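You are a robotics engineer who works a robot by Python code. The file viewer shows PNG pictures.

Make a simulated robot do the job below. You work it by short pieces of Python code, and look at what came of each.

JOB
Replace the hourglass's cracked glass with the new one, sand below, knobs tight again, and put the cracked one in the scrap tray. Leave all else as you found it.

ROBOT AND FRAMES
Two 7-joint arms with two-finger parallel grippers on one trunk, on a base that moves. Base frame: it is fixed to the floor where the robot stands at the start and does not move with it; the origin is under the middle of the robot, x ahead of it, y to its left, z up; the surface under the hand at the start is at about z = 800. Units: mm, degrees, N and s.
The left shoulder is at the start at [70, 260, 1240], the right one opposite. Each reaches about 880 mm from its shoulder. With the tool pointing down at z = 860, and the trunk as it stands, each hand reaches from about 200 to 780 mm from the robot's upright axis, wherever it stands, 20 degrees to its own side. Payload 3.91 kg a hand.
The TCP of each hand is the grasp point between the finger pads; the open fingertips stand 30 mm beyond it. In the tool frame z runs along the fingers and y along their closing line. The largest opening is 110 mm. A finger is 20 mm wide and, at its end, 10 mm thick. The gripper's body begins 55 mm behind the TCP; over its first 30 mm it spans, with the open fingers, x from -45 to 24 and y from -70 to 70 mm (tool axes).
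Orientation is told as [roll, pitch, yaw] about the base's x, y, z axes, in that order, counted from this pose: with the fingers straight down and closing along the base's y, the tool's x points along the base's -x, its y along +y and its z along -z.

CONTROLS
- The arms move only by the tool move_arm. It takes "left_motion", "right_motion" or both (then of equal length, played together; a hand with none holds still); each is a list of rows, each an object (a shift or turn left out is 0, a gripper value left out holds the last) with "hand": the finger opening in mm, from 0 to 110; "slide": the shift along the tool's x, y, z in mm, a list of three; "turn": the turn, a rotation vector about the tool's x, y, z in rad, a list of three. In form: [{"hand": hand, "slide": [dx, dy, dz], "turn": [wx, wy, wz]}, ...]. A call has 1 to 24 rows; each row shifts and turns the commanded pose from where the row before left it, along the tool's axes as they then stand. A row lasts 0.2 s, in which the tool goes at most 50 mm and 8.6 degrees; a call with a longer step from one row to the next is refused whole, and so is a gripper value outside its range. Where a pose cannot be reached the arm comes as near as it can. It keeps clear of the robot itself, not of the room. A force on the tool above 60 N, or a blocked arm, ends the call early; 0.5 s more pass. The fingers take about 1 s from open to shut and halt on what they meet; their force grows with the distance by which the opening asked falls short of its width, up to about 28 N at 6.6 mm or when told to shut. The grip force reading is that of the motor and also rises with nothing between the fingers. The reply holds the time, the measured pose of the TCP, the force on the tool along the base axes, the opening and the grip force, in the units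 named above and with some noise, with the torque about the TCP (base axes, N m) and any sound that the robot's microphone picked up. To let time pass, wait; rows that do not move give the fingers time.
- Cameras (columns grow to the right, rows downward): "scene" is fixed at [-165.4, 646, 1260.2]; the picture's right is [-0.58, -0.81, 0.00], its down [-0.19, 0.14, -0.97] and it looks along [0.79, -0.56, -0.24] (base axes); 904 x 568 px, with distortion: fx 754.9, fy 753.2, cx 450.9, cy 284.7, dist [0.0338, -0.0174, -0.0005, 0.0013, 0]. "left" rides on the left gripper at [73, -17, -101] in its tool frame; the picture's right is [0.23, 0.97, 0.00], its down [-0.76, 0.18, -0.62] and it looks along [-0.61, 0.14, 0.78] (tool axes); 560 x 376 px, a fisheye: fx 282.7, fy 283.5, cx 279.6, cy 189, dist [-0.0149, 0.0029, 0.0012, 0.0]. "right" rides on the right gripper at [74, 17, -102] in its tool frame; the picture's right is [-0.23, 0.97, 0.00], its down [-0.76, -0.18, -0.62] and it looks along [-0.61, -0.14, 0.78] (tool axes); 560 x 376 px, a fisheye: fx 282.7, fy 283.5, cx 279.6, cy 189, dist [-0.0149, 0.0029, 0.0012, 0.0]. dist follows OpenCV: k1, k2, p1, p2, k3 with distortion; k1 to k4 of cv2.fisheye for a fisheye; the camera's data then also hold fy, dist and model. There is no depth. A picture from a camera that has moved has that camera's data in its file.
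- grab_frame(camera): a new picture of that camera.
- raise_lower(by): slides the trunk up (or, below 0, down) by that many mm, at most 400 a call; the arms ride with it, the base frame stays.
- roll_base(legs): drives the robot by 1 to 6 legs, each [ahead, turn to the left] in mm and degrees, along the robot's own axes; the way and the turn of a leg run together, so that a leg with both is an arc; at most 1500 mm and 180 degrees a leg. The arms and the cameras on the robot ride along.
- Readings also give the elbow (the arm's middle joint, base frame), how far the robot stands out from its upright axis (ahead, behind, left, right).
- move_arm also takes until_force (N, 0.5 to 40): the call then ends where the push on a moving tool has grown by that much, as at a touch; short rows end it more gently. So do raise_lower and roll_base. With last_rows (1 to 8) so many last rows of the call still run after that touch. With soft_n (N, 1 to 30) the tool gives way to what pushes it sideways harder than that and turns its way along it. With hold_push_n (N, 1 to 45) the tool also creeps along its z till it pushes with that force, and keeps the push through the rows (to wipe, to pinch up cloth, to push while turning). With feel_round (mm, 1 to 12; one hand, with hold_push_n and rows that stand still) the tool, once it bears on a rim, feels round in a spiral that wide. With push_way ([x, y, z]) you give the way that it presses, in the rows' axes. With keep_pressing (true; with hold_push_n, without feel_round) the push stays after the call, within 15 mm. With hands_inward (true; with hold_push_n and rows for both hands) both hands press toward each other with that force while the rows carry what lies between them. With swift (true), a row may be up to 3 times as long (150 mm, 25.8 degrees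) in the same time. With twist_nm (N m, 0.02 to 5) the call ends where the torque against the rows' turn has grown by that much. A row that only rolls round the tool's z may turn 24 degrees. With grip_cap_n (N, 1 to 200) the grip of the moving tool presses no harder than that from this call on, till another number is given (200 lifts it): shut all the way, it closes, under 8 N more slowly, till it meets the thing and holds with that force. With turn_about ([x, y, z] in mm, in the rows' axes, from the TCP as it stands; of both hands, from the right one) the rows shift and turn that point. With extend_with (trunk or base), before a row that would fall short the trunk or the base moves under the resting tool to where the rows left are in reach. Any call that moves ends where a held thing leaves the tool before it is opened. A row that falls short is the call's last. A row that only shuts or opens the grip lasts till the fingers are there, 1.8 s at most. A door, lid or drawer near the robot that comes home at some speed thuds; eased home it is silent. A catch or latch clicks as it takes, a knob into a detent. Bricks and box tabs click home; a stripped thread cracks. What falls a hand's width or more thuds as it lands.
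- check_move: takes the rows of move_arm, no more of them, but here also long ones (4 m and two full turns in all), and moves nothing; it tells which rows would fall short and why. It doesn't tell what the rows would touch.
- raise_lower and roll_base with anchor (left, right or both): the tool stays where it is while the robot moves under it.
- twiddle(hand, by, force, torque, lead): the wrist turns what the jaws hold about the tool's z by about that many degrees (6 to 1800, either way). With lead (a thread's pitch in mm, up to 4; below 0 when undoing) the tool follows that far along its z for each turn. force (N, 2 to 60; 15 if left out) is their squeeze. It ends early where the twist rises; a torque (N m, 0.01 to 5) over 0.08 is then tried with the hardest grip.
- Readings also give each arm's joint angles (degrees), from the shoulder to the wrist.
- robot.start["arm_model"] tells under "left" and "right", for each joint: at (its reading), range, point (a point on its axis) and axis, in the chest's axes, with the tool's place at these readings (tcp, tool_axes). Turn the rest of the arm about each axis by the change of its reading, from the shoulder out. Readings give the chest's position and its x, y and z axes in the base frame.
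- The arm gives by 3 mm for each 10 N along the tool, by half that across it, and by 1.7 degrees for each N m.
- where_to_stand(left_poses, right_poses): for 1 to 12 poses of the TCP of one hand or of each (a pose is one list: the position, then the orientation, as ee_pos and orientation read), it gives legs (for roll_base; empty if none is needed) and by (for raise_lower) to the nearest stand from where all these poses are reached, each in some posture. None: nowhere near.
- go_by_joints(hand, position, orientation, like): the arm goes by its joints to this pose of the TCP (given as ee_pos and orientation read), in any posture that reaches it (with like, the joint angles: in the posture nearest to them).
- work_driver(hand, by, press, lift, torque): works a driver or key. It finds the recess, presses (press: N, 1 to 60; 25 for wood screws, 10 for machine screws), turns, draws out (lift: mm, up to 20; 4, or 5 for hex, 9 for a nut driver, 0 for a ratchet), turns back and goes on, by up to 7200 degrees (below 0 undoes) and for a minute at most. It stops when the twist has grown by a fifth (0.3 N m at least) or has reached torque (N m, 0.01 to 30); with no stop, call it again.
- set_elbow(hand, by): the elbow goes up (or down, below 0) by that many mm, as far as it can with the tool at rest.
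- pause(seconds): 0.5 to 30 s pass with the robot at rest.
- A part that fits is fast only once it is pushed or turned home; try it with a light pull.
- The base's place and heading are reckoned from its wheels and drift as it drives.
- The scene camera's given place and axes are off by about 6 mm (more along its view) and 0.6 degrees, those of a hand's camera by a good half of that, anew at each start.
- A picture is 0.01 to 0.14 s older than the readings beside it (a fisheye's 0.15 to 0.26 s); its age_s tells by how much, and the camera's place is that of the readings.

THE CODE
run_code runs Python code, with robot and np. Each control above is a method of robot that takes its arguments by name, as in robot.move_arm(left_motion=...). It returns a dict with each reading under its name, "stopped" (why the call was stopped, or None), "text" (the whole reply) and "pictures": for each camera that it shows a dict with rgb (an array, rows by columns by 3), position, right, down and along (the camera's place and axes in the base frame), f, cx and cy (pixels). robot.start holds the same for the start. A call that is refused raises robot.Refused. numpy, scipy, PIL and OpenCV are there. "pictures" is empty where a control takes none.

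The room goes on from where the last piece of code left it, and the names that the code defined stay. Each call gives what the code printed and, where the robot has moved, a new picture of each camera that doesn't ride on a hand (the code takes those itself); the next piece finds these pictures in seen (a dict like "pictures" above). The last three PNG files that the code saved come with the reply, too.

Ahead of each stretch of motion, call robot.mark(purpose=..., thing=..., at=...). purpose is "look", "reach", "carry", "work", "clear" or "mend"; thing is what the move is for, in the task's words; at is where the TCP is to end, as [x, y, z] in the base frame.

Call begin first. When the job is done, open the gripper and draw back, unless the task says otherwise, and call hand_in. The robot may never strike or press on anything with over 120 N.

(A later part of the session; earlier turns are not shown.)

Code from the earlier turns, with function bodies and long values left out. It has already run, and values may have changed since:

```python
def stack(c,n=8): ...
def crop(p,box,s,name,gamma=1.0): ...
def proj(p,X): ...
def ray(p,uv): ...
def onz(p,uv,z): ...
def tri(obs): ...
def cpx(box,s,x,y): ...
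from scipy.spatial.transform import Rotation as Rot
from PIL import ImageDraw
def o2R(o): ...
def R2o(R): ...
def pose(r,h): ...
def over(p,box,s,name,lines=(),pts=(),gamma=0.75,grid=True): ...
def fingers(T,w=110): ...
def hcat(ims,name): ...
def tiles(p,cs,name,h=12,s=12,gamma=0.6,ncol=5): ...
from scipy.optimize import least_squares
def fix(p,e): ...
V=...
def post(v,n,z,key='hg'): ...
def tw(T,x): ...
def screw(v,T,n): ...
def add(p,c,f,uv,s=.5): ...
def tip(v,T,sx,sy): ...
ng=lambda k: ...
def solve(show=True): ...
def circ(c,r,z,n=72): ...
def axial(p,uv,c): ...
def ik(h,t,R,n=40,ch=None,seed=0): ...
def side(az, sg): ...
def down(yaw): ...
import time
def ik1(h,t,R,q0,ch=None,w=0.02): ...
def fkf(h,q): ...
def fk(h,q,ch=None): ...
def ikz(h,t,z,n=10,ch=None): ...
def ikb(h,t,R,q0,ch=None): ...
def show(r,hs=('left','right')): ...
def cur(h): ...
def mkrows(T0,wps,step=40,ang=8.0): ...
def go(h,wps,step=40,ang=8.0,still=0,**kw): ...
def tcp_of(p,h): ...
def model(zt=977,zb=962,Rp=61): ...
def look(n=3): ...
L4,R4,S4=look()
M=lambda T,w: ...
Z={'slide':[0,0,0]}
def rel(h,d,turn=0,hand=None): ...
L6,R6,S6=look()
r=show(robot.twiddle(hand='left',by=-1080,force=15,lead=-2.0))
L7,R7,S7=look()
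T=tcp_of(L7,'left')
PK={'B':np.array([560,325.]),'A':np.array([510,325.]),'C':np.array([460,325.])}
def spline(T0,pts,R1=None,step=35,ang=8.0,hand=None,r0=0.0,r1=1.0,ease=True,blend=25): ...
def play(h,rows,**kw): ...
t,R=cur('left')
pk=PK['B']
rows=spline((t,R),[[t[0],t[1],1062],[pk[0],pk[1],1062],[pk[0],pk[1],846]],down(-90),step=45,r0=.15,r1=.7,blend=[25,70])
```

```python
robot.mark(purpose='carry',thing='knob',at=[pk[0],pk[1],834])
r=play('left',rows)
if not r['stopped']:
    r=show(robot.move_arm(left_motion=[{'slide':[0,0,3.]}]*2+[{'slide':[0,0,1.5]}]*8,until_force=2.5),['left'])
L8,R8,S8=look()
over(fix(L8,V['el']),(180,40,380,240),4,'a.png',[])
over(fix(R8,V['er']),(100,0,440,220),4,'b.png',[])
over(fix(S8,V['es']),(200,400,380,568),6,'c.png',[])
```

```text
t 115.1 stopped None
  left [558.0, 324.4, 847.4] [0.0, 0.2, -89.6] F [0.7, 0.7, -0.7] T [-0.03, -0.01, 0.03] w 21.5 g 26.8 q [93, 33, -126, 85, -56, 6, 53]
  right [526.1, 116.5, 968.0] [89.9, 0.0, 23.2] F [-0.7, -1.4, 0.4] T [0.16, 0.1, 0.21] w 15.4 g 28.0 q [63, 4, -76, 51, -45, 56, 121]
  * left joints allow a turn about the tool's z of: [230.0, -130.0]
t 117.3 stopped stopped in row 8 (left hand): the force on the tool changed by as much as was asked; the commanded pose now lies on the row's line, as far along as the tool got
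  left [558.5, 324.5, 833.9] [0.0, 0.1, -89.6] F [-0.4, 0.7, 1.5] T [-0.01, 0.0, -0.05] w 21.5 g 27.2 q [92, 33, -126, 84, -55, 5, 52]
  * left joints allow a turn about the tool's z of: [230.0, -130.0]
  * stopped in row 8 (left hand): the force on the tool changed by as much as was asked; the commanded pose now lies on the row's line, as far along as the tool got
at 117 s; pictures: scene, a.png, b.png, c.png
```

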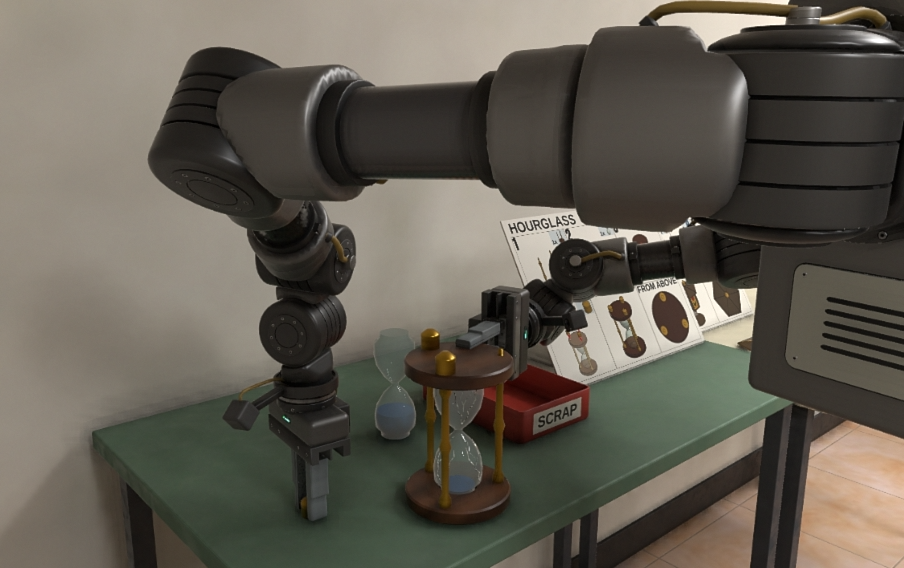

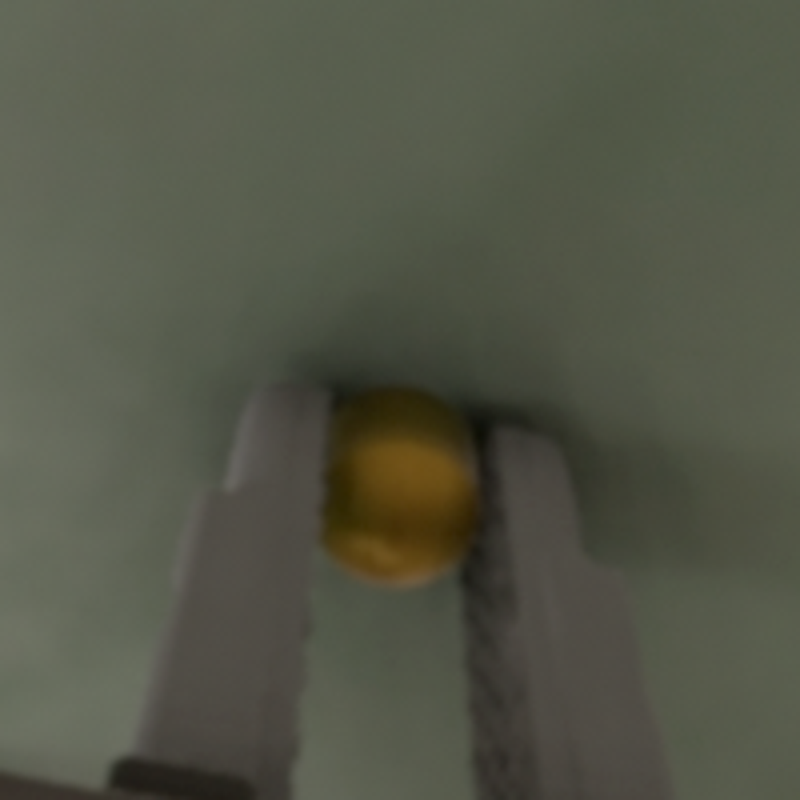

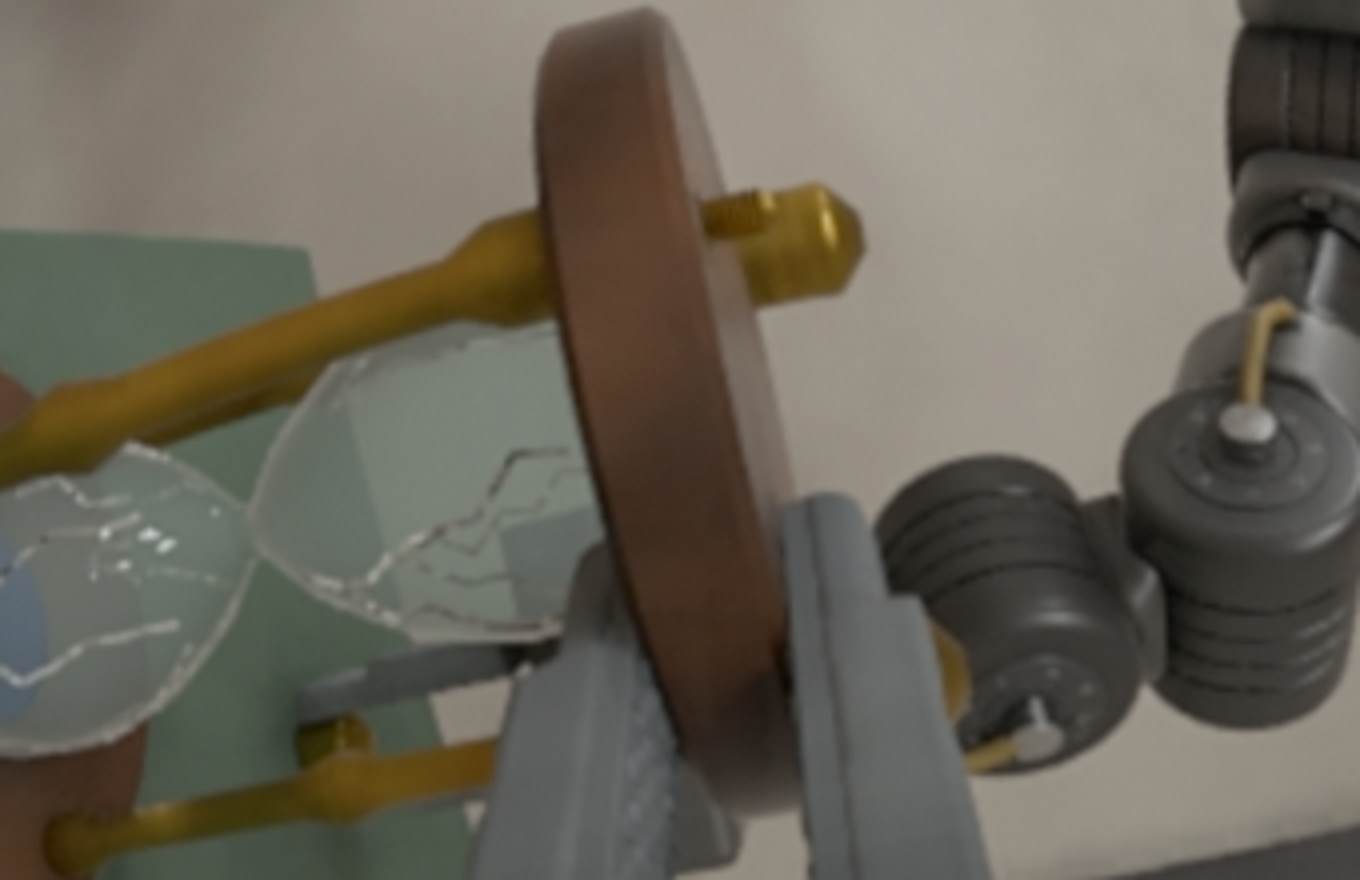

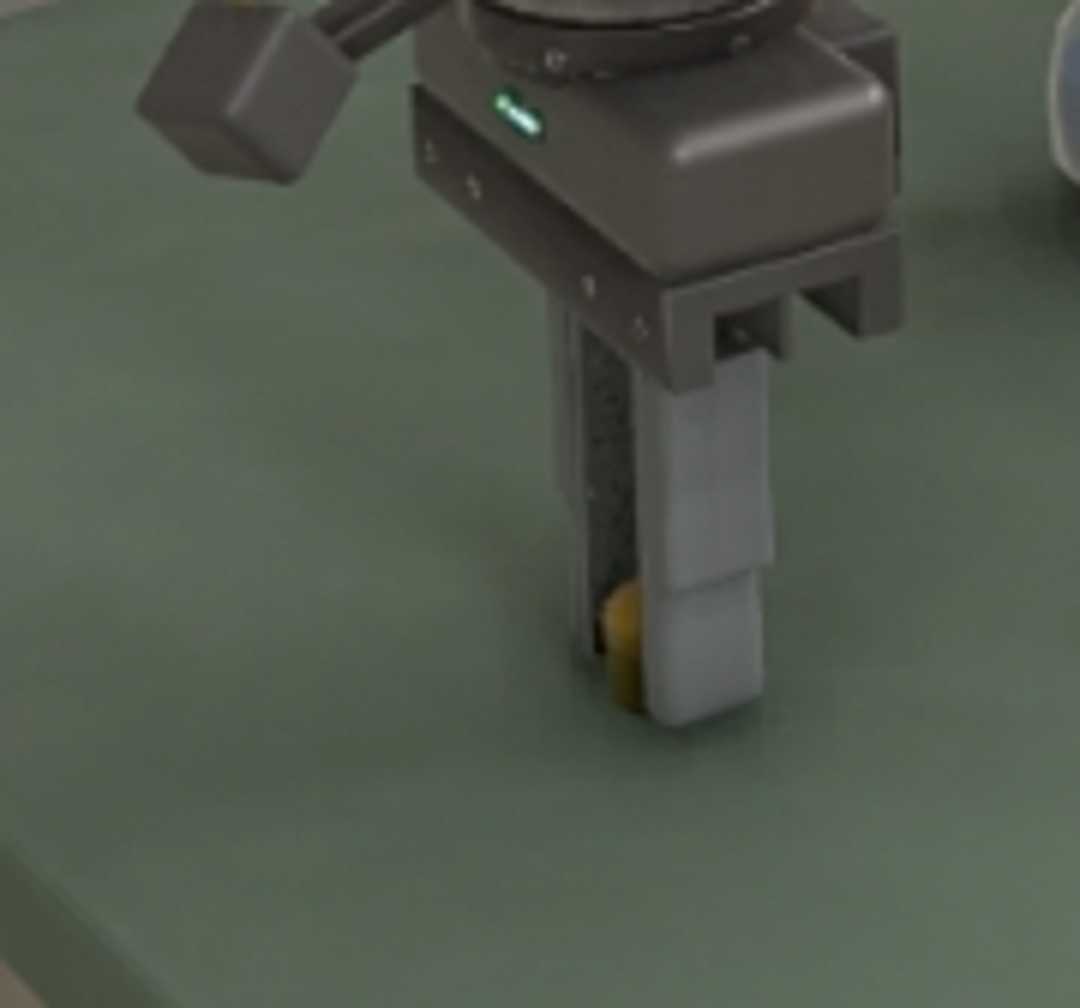

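```python
from scipy.spatial import ConvexHull
from scipy.ndimage import map_coordinates, gaussian_filter
PARK={'B':dict(T=cur('left'),L=L8)}
KPROF=[(11,0),(11.1,15.5),(10.2,17.5),(3.6,24.3)]
def hull(p,c,prof,n=60):
    uv=np.concatenate([proj(p,circ(c,r,c[2]+z,40)[:-1]) for r,z in prof]);h=uv[ConvexHull(uv).vertices];h=np.vstack([h,h[:1]])
    s=np.r_[0,np.cumsum(np.linalg.norm(np.diff(h,axis=0),axis=1))];u=np.linspace(0,s[-1],n,endpoint=False)
    X=np.stack([np.interp(u,s,h[:,k]) for k in(0,1)],1);tg=np.roll(X,-1,0)-np.roll(X,1,0);N=np.stack([tg[:,1],-tg[:,0]],1);N/=np.linalg.norm(N,axis=1)[:,None]
    return X,N,h
def yel(p):
    a=p['rgb'].astype(float);return gaussian_filter((np.minimum(a[...,0],a[...,1]*1.35)-a[...,2]*1.35),0.6)
def sdist(h,E):
    eq=ConvexHull(h[:-1]).equations;return (E@eq[:,:2].T+eq[:,2]).max(1)
def fitknob(p,c0,prof=KPROF,rng=(6,4,2.5),img=None,thr=2.5):
    Y=yel(p) if img is None else img;c=np.array(c0,float)
    for w in rng:
        X,N,_=hull(p,c,prof);s=np.arange(-w,w+.01,.1)
        Q=X[:,None]+N[:,None]*s[None,:,None];I=map_coordinates(Y,[Q[...,1],Q[...,0]],order=3,mode='nearest')
        g=-np.gradient(I,.1,axis=1);k=g.argmax(1);gm=g.max(1);ok=(gm>thr)&(k>0)&(k<len(s)-1)&(X[:,1]>3)
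        E=(X+N*s[k][:,None])[ok];wt=np.minimum(gm[ok]/8,1)
        o=least_squares(lambda x:np.r_[wt*(sdist(hull(p,[x[0],x[1],c[2]],prof)[2],E)-x[2]),x[2]*1.0],[c[0],c[1],0],loss='cauchy',f_scale=.5,diff_step=1e-4)
        c[:2]=o.x[:2]
    return c,E,o.x[2]
def drawk(p,c,E,s=8,prof=KPROF,hw=34):
    X,_,h=hull(p,c,prof);m=X.mean(0);box=(int(m[0])-hw,int(m[1])-hw,int(m[0])+hw,int(m[1])+hw)
    im=over(p,box,s,None);d=ImageDraw.Draw(im);f=lambda uv:[((u-box[0]+.5)*s-.5,(v-box[1]+.5)*s-.5) for u,v in uv]
    d.line(f(h),fill=(0,255,255))
    for x,y in f(E):d.ellipse([x-1,y-1,x+1,y+1],fill=(255,0,255))
    return im
ims=[]
for nm,p,zk in[('L4',L4,977),('L6',L6,979),('L7',L7,986.4),('L8',L8,None)]:
    T=tcp_of(p,'left');pf=fix(p,V['el'])
    c0=np.array([*(T[0]+T[1][:,2]*25)[:2],zk if zk else T[0][2]-31.8])
    c,E,g=fitknob(pf,c0);print(nm,c,T[0],'tool',np.round(T[1].T@(c+[0,0,10]-T[0]),2).tolist(),round(g,2));ims.append(drawk(pf,c,E,6))
hcat(ims,'a.png')
ims=[]
for nm,p in[('S4',S4),('S8',S8)]:
  for n in 'AC':
    pf=fix(p,V['es']);c,E,g=fitknob(pf,post(V,n,977),rng=(3,2));print(nm,n,c,post(V,n,977))
for n in 'AC':
    pf=fix(L4,V['el']);c,E,g=fitknob(pf,post(V,n,977));print('L4',n,c);ims.append(drawk(pf,c,E,6))
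hcat(ims,'b.png')
crop(L8,(0,0,560,376),2,'c.png',.7)
```

```text
L4 [469.7 125.4 977. ] [ 469.2  124.8 1045.2] tool [0.2, -0.84, 58.24] -0.66
L6 [472.  123.5 979. ] [ 471.4  122.6 1008.5] tool [0.68, -0.68, 19.46] -0.82
L7 [471.6 123.1 986.4] [ 473.1  122.6 1018.2] tool [1.21, -0.36, 21.85] -0.42
L8 [556.9 324.2 801.6] [557.5 323.  833.4] tool [1.12, -0.62, 21.8] -0.54
S4 A [459.1 211.1 977. ] [461.3 209.9 977. ]
S4 C [537.8 176.5 977. ] [539.  175.8 977. ]
S8 A [458.3 209.8 977. ] [461.3 209.9 977. ]
S8 C [537.2 176.2 977. ] [539.  175.8 977. ]
L4 A [461.5 209.4 977. ]
L4 C [537.5 176.  977. ]
at 117 s; pictures: a.png, b.png, c.png
```

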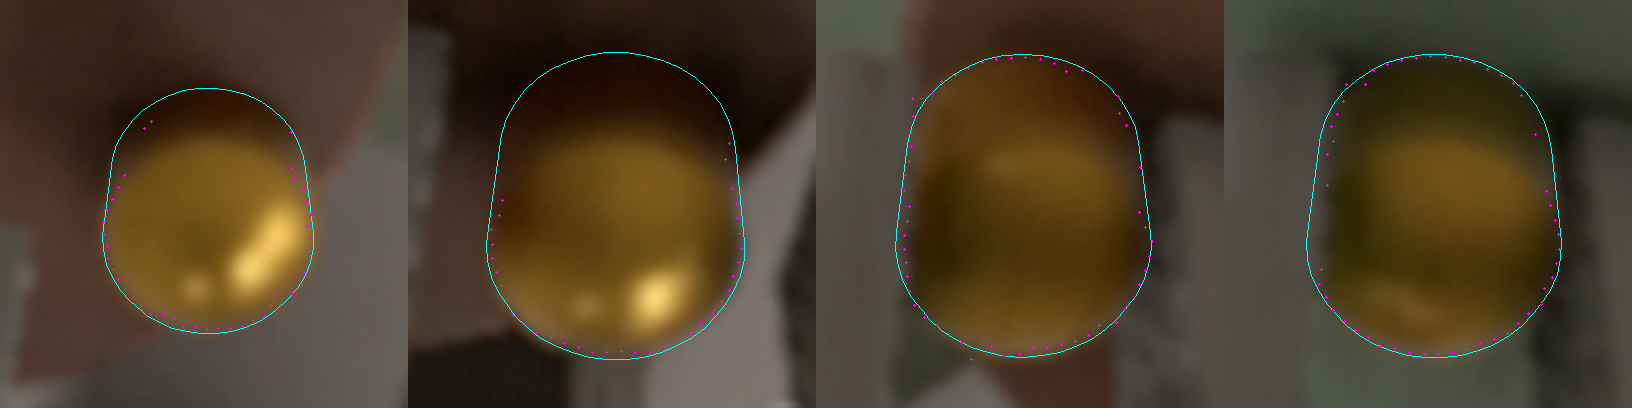

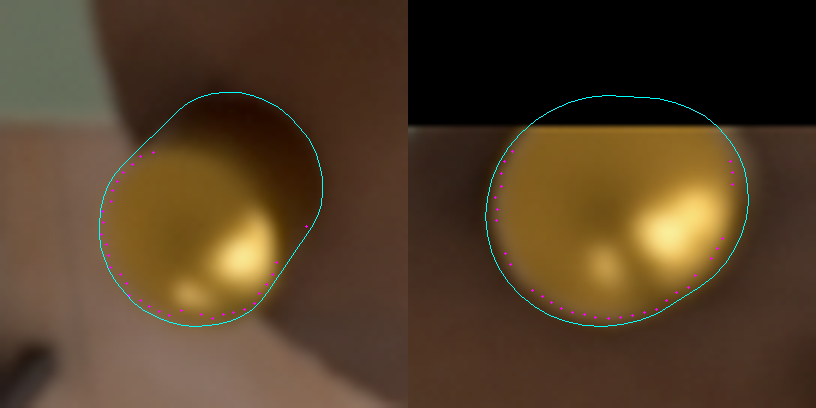

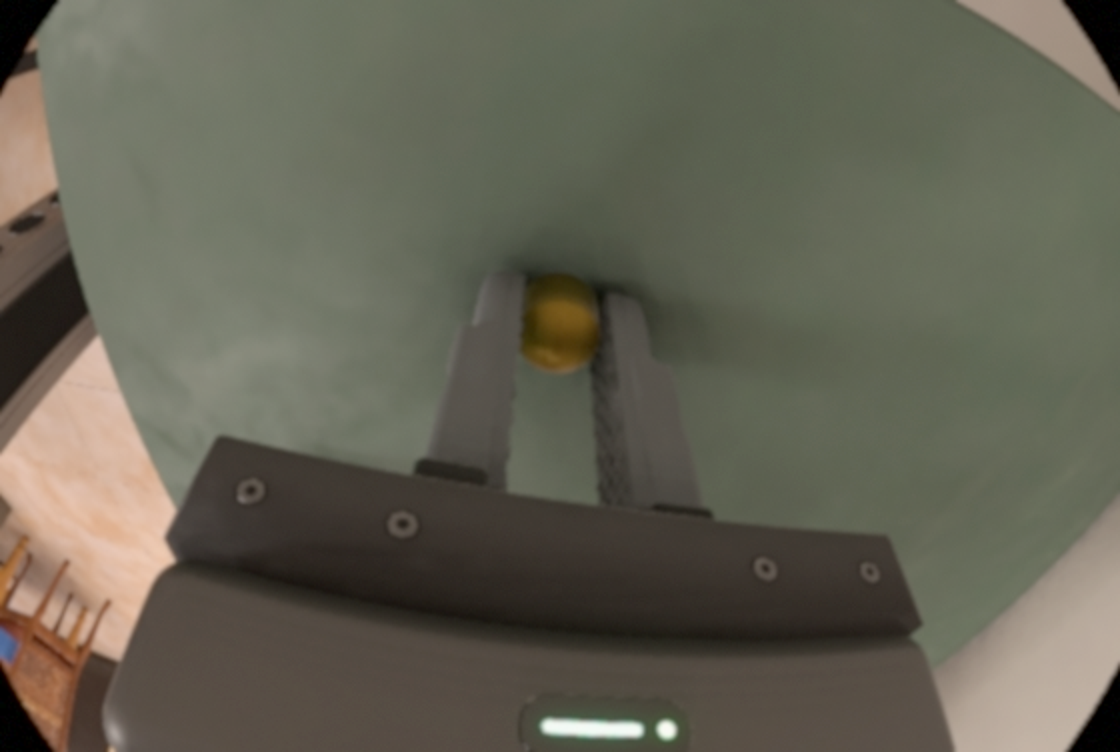

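```python
REFK=np.array([0.9,-0.55])
def knob_off(zk=None,c0=None,name='a.png',p=None):
    p=stack('left',3) if p is None else p
    T=tcp_of(p,'left');pf=fix(p,V['el'])
    c0=np.array([*(T[0]+T[1][:,2]*25)[:2],zk])
    c,E,g=fitknob(pf,c0,rng=(8,4,2.5));x=T[1].T@(c+[0,0,10]-T[0]);d=T[1]@np.array([*(x[:2]-REFK),0])
    print('knob',c,'tool',np.round(x,2).tolist(),'shift',np.round(d,2).tolist(),round(g,2),len(E));drawk(pf,c,E,7,hw=60).save(name);d[2]=0
    return d,p
t,R=cur('left');kA=np.array([462.3,208.3,1007.6])
robot.mark(purpose='clear',thing='knob',at=[t[0],t[1],900])
r=show(robot.move_arm(left_motion=[{'hand':36}]),['left'])
rows=spline((t,R),[[t[0],t[1],1065],[kA[0],kA[1],1065],kA+[0,0,12]],np.array([0,0,np.radians(150)]),step=45,r0=.12,r1=.88,blend=[60,25])
rows+=[{'slide':[0,0,6.]}]*2+[Z]*2
print(len(rows),robot.check_move(left_motion=rows[:24])['text'])
X=t.copy();Rr=R.copy()
for w in rows:
    X=X+Rr@np.array(w['slide']);Rr=Rr@Rot.from_rotvec(w.get('turn',[0,0,0])).as_matrix();print(X,R2o(Rr)[2].round())
```

```text
t 117.8 stopped None
  left [558.6, 324.6, 833.8] [0.0, 0.1, -89.6] F [0.0, 0.2, -0.4] T [0.01, -0.02, -0.01] w 36.6 g 0.1 q [92, 33, -126, 84, -55, 5, 52]
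  * left joints allow a turn about the tool's z of: [230.0, -130.0]
29 every row is in reach
[558.5 324.5 840.4] -90.0
[558.5 324.5 849. ] -90.0
[558.5 324.5 859.5] -90.0
[558.5 324.5 871.9] -97.0
[558.5 324.5 886.1] -105.0
[558.5 324.5 901.9] -113.0
[558.5 324.5 919.2] -121.0
[558.5 324.5 937.8] -129.0
[558.5 324.5 957.5] -137.0
[558.5 324.5 978. ] -145.0
[558.5 324.5 999.1] -153.0
[ 557.7  323.5 1020.6] -161.0
[ 553.3  318.2 1041. ] -169.0
[ 543.8  306.7 1056.2] -176.0
[ 531.2  291.5 1063.4] 176.0
[ 518.2  275.8 1065. ] 168.0
[ 505.6  260.6 1065. ] 160.0
[ 493.8  246.3 1065. ] 152.0
[ 482.7  233.  1065. ] 144.0
[ 472.7  220.9 1064.1] 136.0
[ 465.2  211.8 1056.7] 128.0
[ 462.5  208.6 1045.2] 120.0
[ 462.3  208.3 1034.7] 120.0
[ 462.3  208.3 1026.1] 120.0
[ 462.3  208.3 1019.6] 120.0
[ 462.3  208.3 1013.6] 120.0
[ 462.3  208.3 1007.6] 120.0
[ 462.3  208.3 1007.6] 120.0
[ 462.3  208.3 1007.6] 120.0
at 118 s; pictures: scene
```

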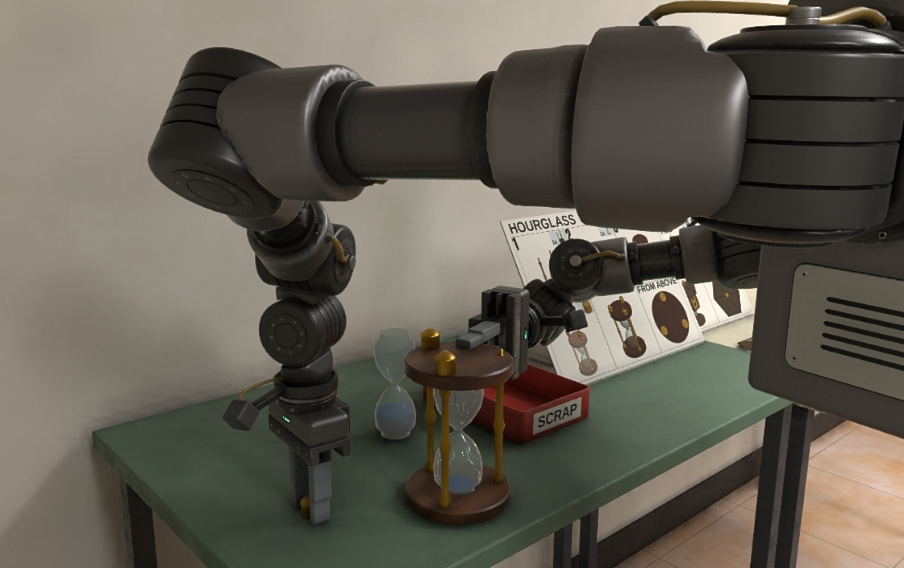

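```python
robot.mark(purpose='reach',thing='knob',at=kA.tolist())
r=play('left',rows[:22]);r=play('left',rows[22:]) if not r['stopped'] else r
d,p=knob_off(977)
R9=stack('right',2);S9=stack('scene',2)
over(R9,(240,0,440,120),6,'b.png',[])
```

```text
t 122.7 stopped None
  left [462.8, 210.1, 1045.7] [-0.3, 0.2, 119.9] F [0.7, 0.4, 0.0] T [0.0, 0.0, -0.02] w 36.6 g 0.0 q [120, 28, -121, 120, -64, 15, -62]
  right [526.1, 116.4, 968.0] [89.9, 0.0, 23.3] F [-0.4, -0.2, 1.4] T [-0.1, -0.01, -0.04] w 15.4 g 28.0 q [63, 4, -76, 51, -45, 57, 121]
  * left joints allow a turn about the tool's z of: [110.0, -230.0]
t 124.1 stopped None
  left [461.8, 207.9, 1008.8] [-0.3, 0.2, 120.3] F [0.5, -0.3, 0.2] T [0.01, -0.03, -0.01] w 36.6 g 0.0 q [115, 28, -122, 120, -62, 10, -62]
  right [526.0, 116.4, 968.0] [89.9, 0.0, 23.2] F [-1.1, -0.4, 0.0] T [-0.09, 0.01, -0.03] w 15.4 g 28.1 q [63, 4, -76, 51, -45, 57, 121]
  * left joints allow a turn about the tool's z of: [110.0, -230.0]
knob [461.1 208.  977. ] tool [3.2, -0.42, 19.6] shift [1.04, -2.06, 0.01] -1.76 32
at 124 s; pictures: scene, a.png, b.png
```

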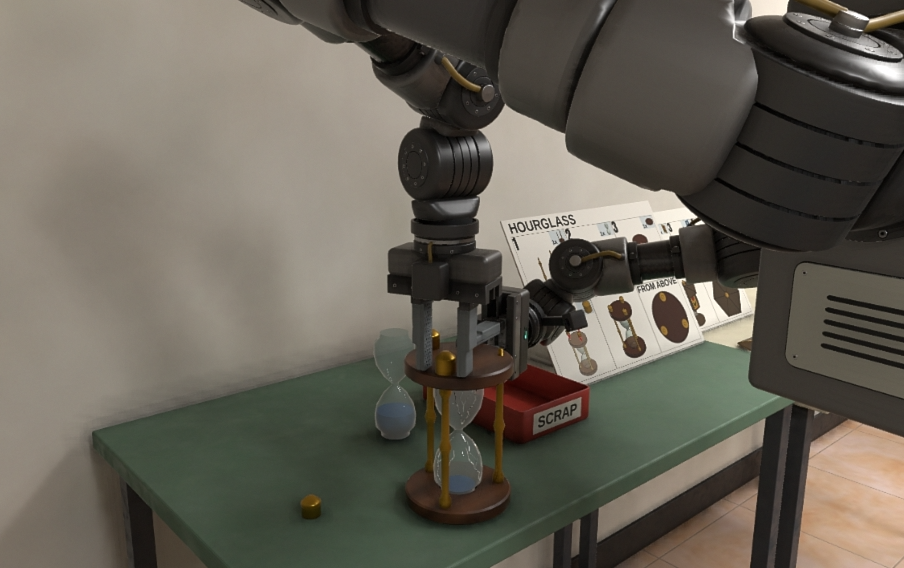

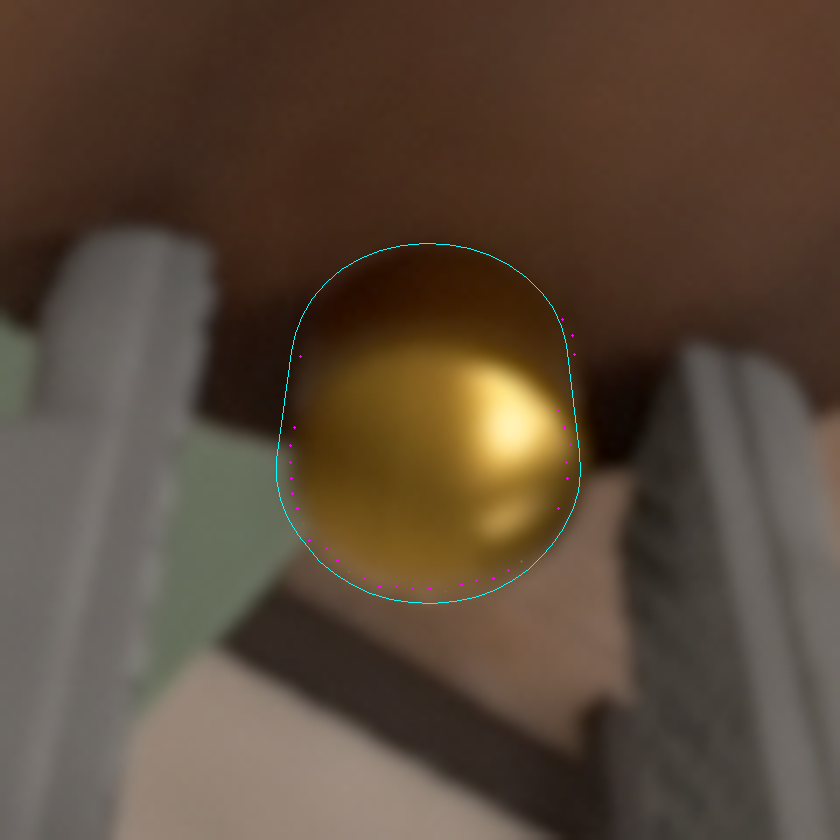

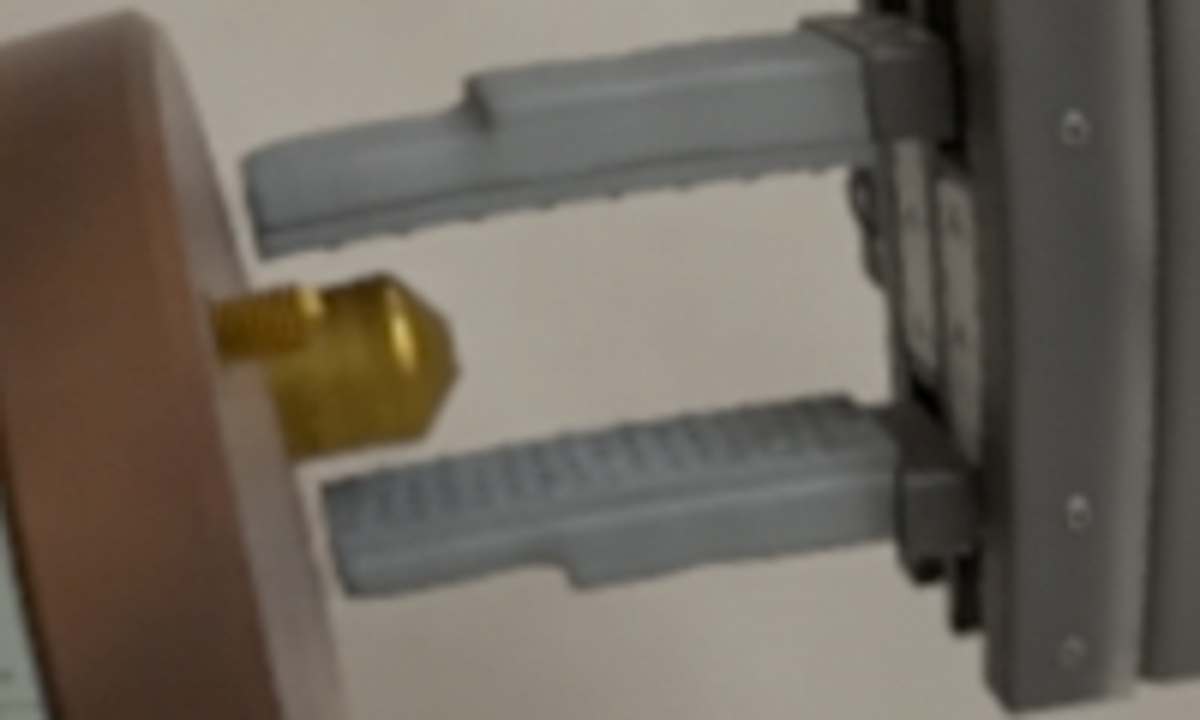

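```python
T=tcp_of(p,'left');print(T[0],R2o(T[1]))
def kn(c,z=977):return [circ(c,11,z),circ(c,11,z+15.5),circ(c,3.6,z+24.3)]
over(fix(R9,V['er']),(240,0,440,120),6,'a.png',fingers(T,36.6)+kn([461.1,208]))
over(fix(S9,V['es']),(395,310,495,390),12,'b.png',fingers(T,36.6)+kn([461.1,208]))
```

```text
[ 459.   210.6 1006.6] [ -0.2   0.2 120. ]
at 124 s; pictures: a.png, b.png
```

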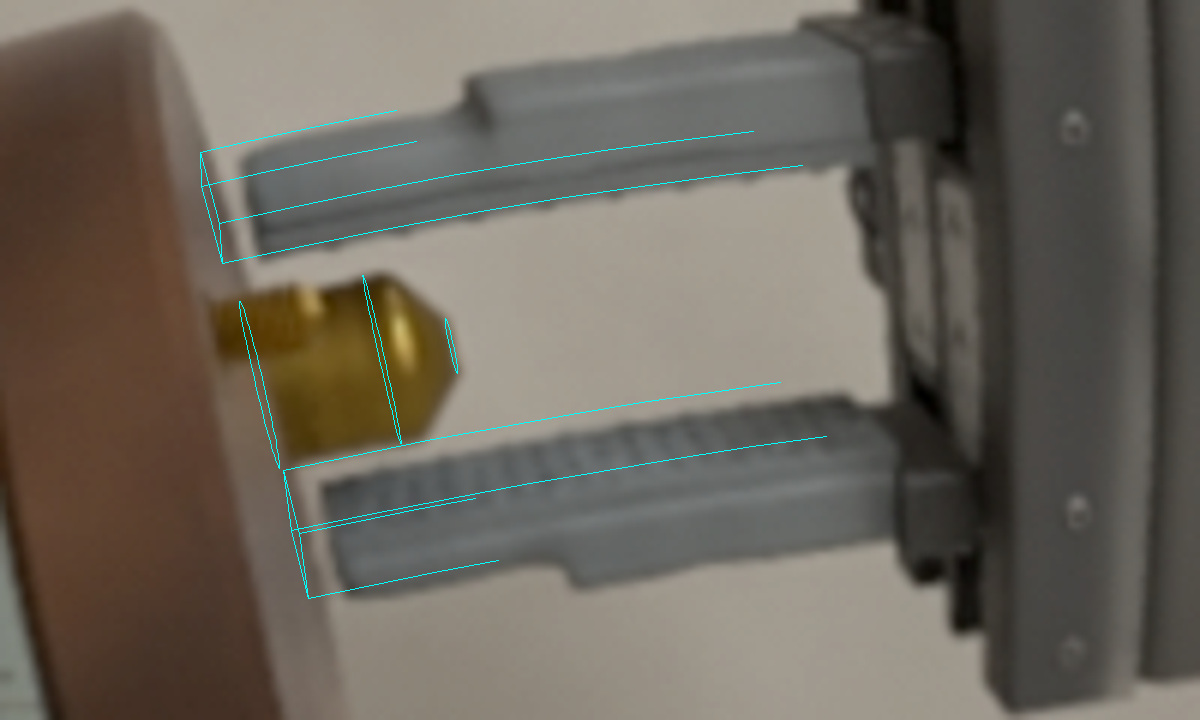

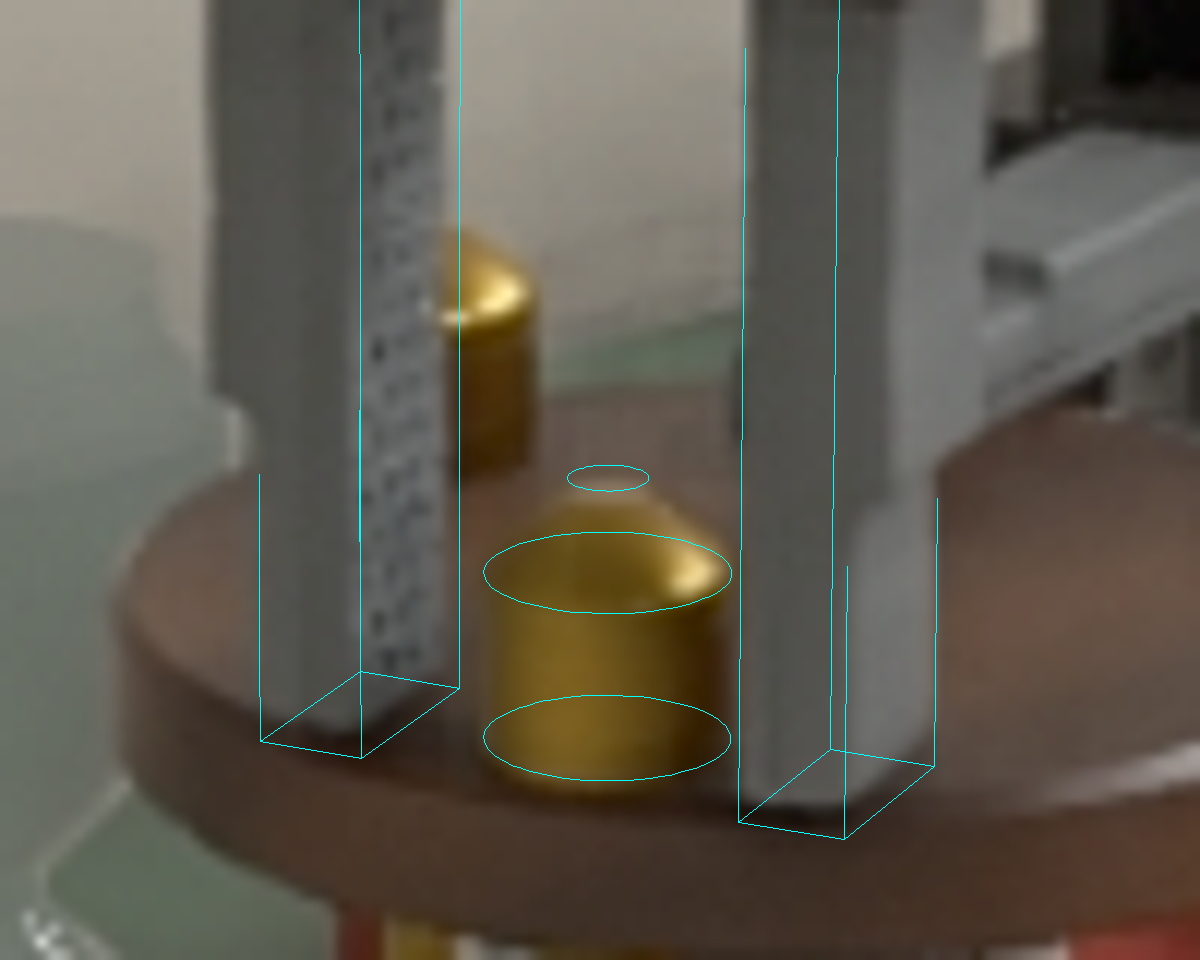

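```python
def knob_off(dz=-31.8,name='a.png',p=None):
    p=stack('left',3) if p is None else p
    T=tcp_of(p,'left');pf=fix(p,V['el'])
    c0=np.array([*(T[0]+T[1][:,2]*25)[:2],T[0][2]+dz])
    c,E,g=fitknob(pf,c0,rng=(8,4,2.5));x=T[1].T@(c+[0,0,10]-T[0]);d=T[1]@np.array([*(x[:2]-REFK),0])
    print('knob',c,'tool',np.round(x,2).tolist(),'shift',np.round(d,2).tolist(),round(g,2),len(E));drawk(pf,c,E,7,hw=60).save(name);d[2]=0
    return d,p
d,_=knob_off(-31.8,p=p)
robot.mark(purpose='work',thing='knob',at=(cur('left')[0]+d+[0,0,10]).tolist())
r=show(robot.move_arm(left_motion=[rel('left',d+[0,0,-0.3],0,30)]),['left'])
GR={'B':np.array([471.6,123.7,1007.3]),'A':cur('left')[0]}
r=show(robot.twiddle(hand='left',by=-1620,force=15,lead=-2.0))
L10,R10,S10=look()
d,_=knob_off(-31.8,p=L10)
over(R10,(240,0,440,120),6,'b.png',[])
over(S10,(390,260,560,400),7,'c.png',[])
```

```text
knob [460.1 209.1 974.8] tool [1.81, -0.1, 21.81] shift [0.06, -1.01, 0.0] -1.33 32
t 124.7 stopped None
  left [461.8, 208.7, 1008.9] [-0.3, 0.2, 120.3] F [0.2, 0.5, -0.6] T [0.02, 0.0, 0.0] w 30.5 g 0.1 q [115, 28, -122, 120, -62, 10, -61]
  * left joints allow a turn about the tool's z of: [110.0, -230.0]
t 185.9 stopped None
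  left [460.4, 209.1, 1012.2] [0.3, 0.5, -29.7] F [-0.3, 0.3, 0.9] T [-0.03, 0.01, -0.01] w 34.4 g 0.1 q [101, 32, -99, 118, -84, 7, 146]
  right [526.0, 116.8, 968.0] [89.9, 0.0, 23.2] F [-1.1, 0.6, 0.7] T [-0.14, 0.03, -0.02] w 15.4 g 28.0 q [62, 3, -77, 50, -45, 57, 120]
  * fingers rolled: -930.0
  * strokes: 6
knob [459.8 208.8 979.7] tool [0.69, -0.87, 21.8] shift [0.02, -0.38, -0.0] -0.3 45
at 186 s; pictures: scene, a.png, b.png, c.png
```

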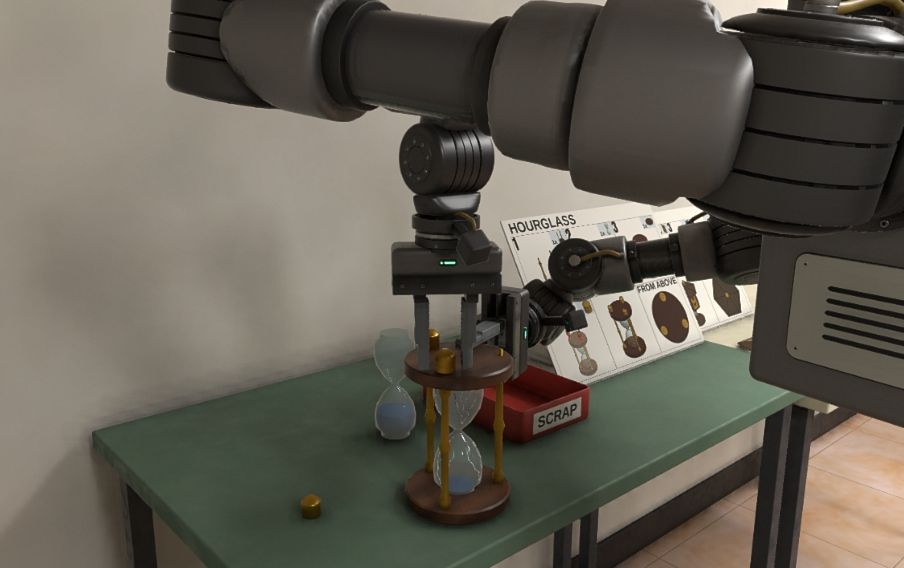

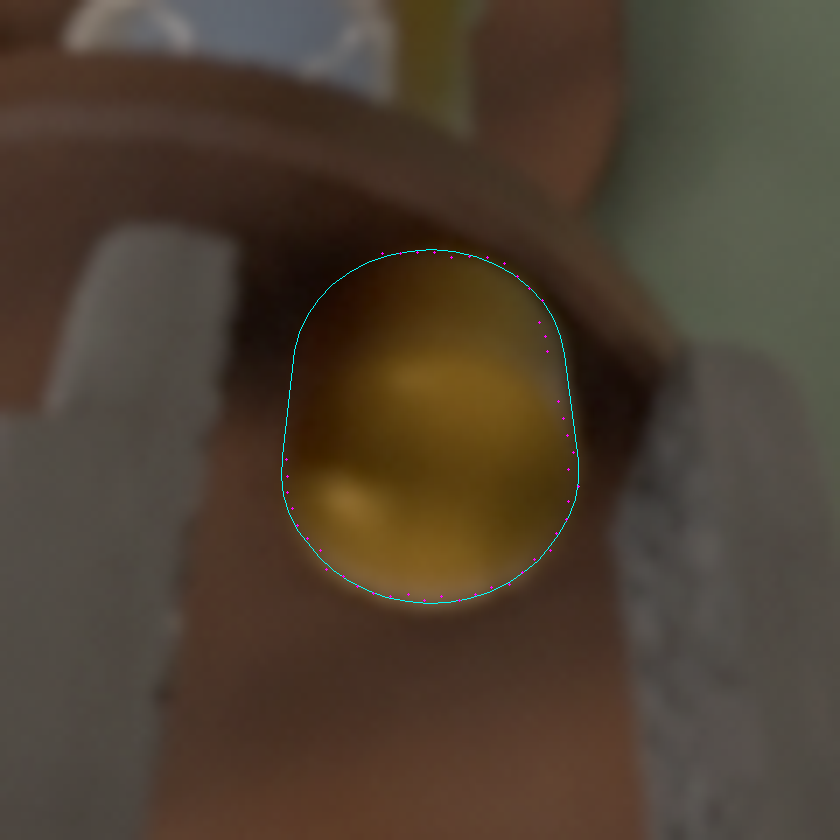

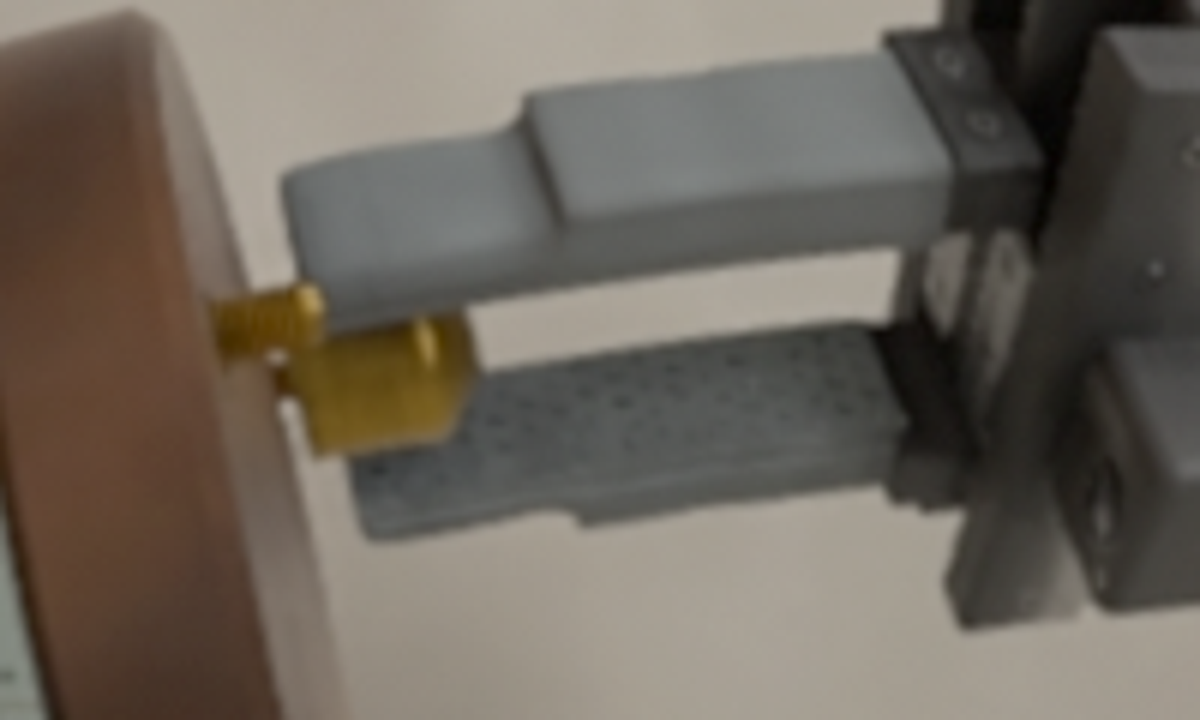

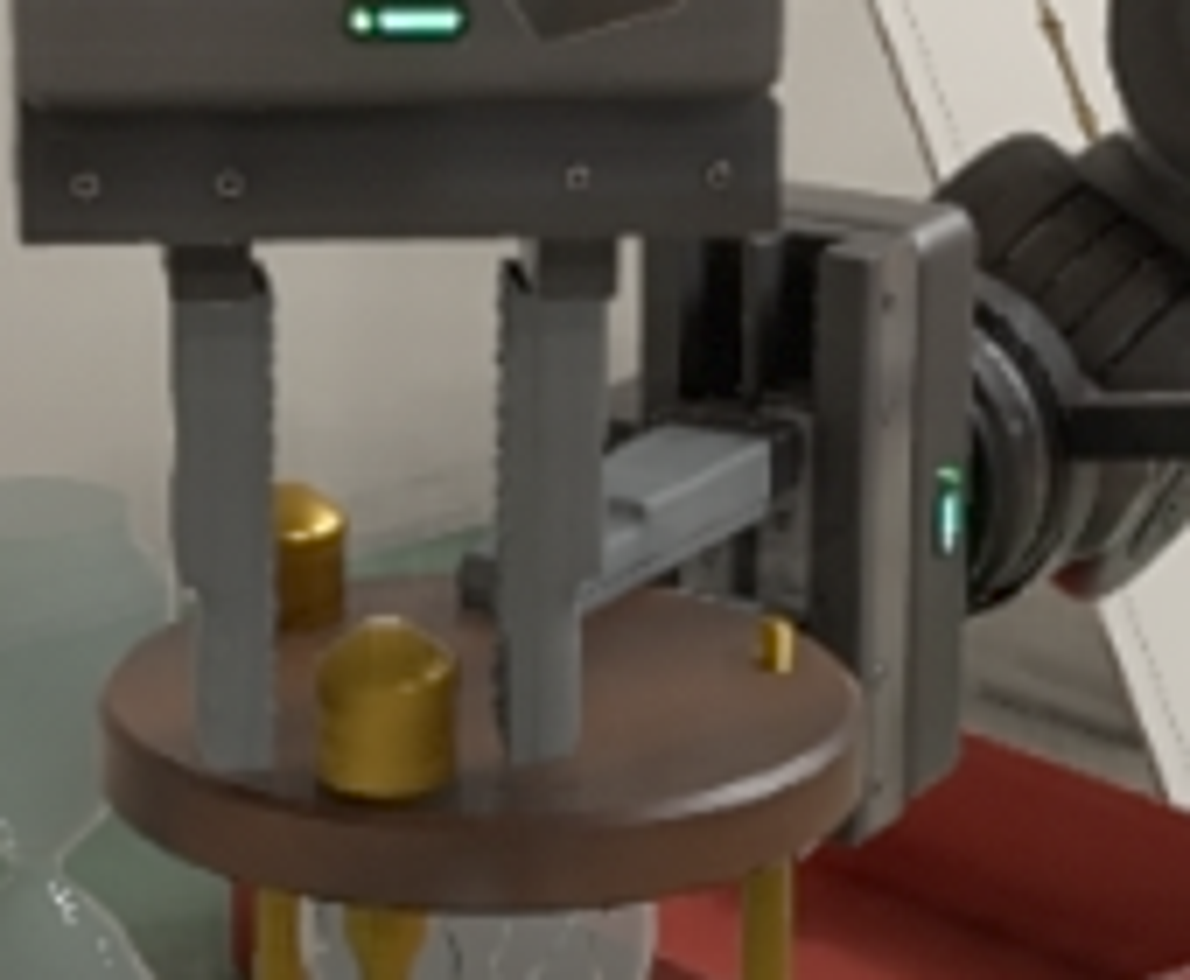

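```python
r=show(robot.twiddle(hand='left',by=-720,force=15,lead=-1.0))
L10,R10,S10=look()
d,_=knob_off(-31.8,p=L10)
over(R10,(240,0,440,120),6,'b.png',[])
over(S10,(390,260,560,400),7,'c.png',[])
```

```text
t 201.6 stopped it has come off its thread and is still held
  left [461.9, 207.8, 1017.7] [0.4, 0.6, -29.6] F [-0.2, 0.7, -0.5] T [0.0, -0.03, -0.02] w 21.0 g 13.2 q [105, 31, -104, 118, -79, 8, 147]
  right [526.0, 116.8, 968.0] [89.9, 0.0, 23.3] F [-1.5, 0.4, -0.2] T [0.17, 0.1, -0.05] w 15.4 g 28.3 q [62, 3, -77, 50, -45, 58, 120]
  * fingers rolled: -180.0
  * strokes: 2
  * stopped: it has come off its thread and is still held
knob [461.6 208.3 985.5] tool [1.75, -0.34, 21.82] shift [-0.64, 0.6, 0.01] -0.23 53
at 202 s; pictures: scene, a.png, b.png, c.png
```

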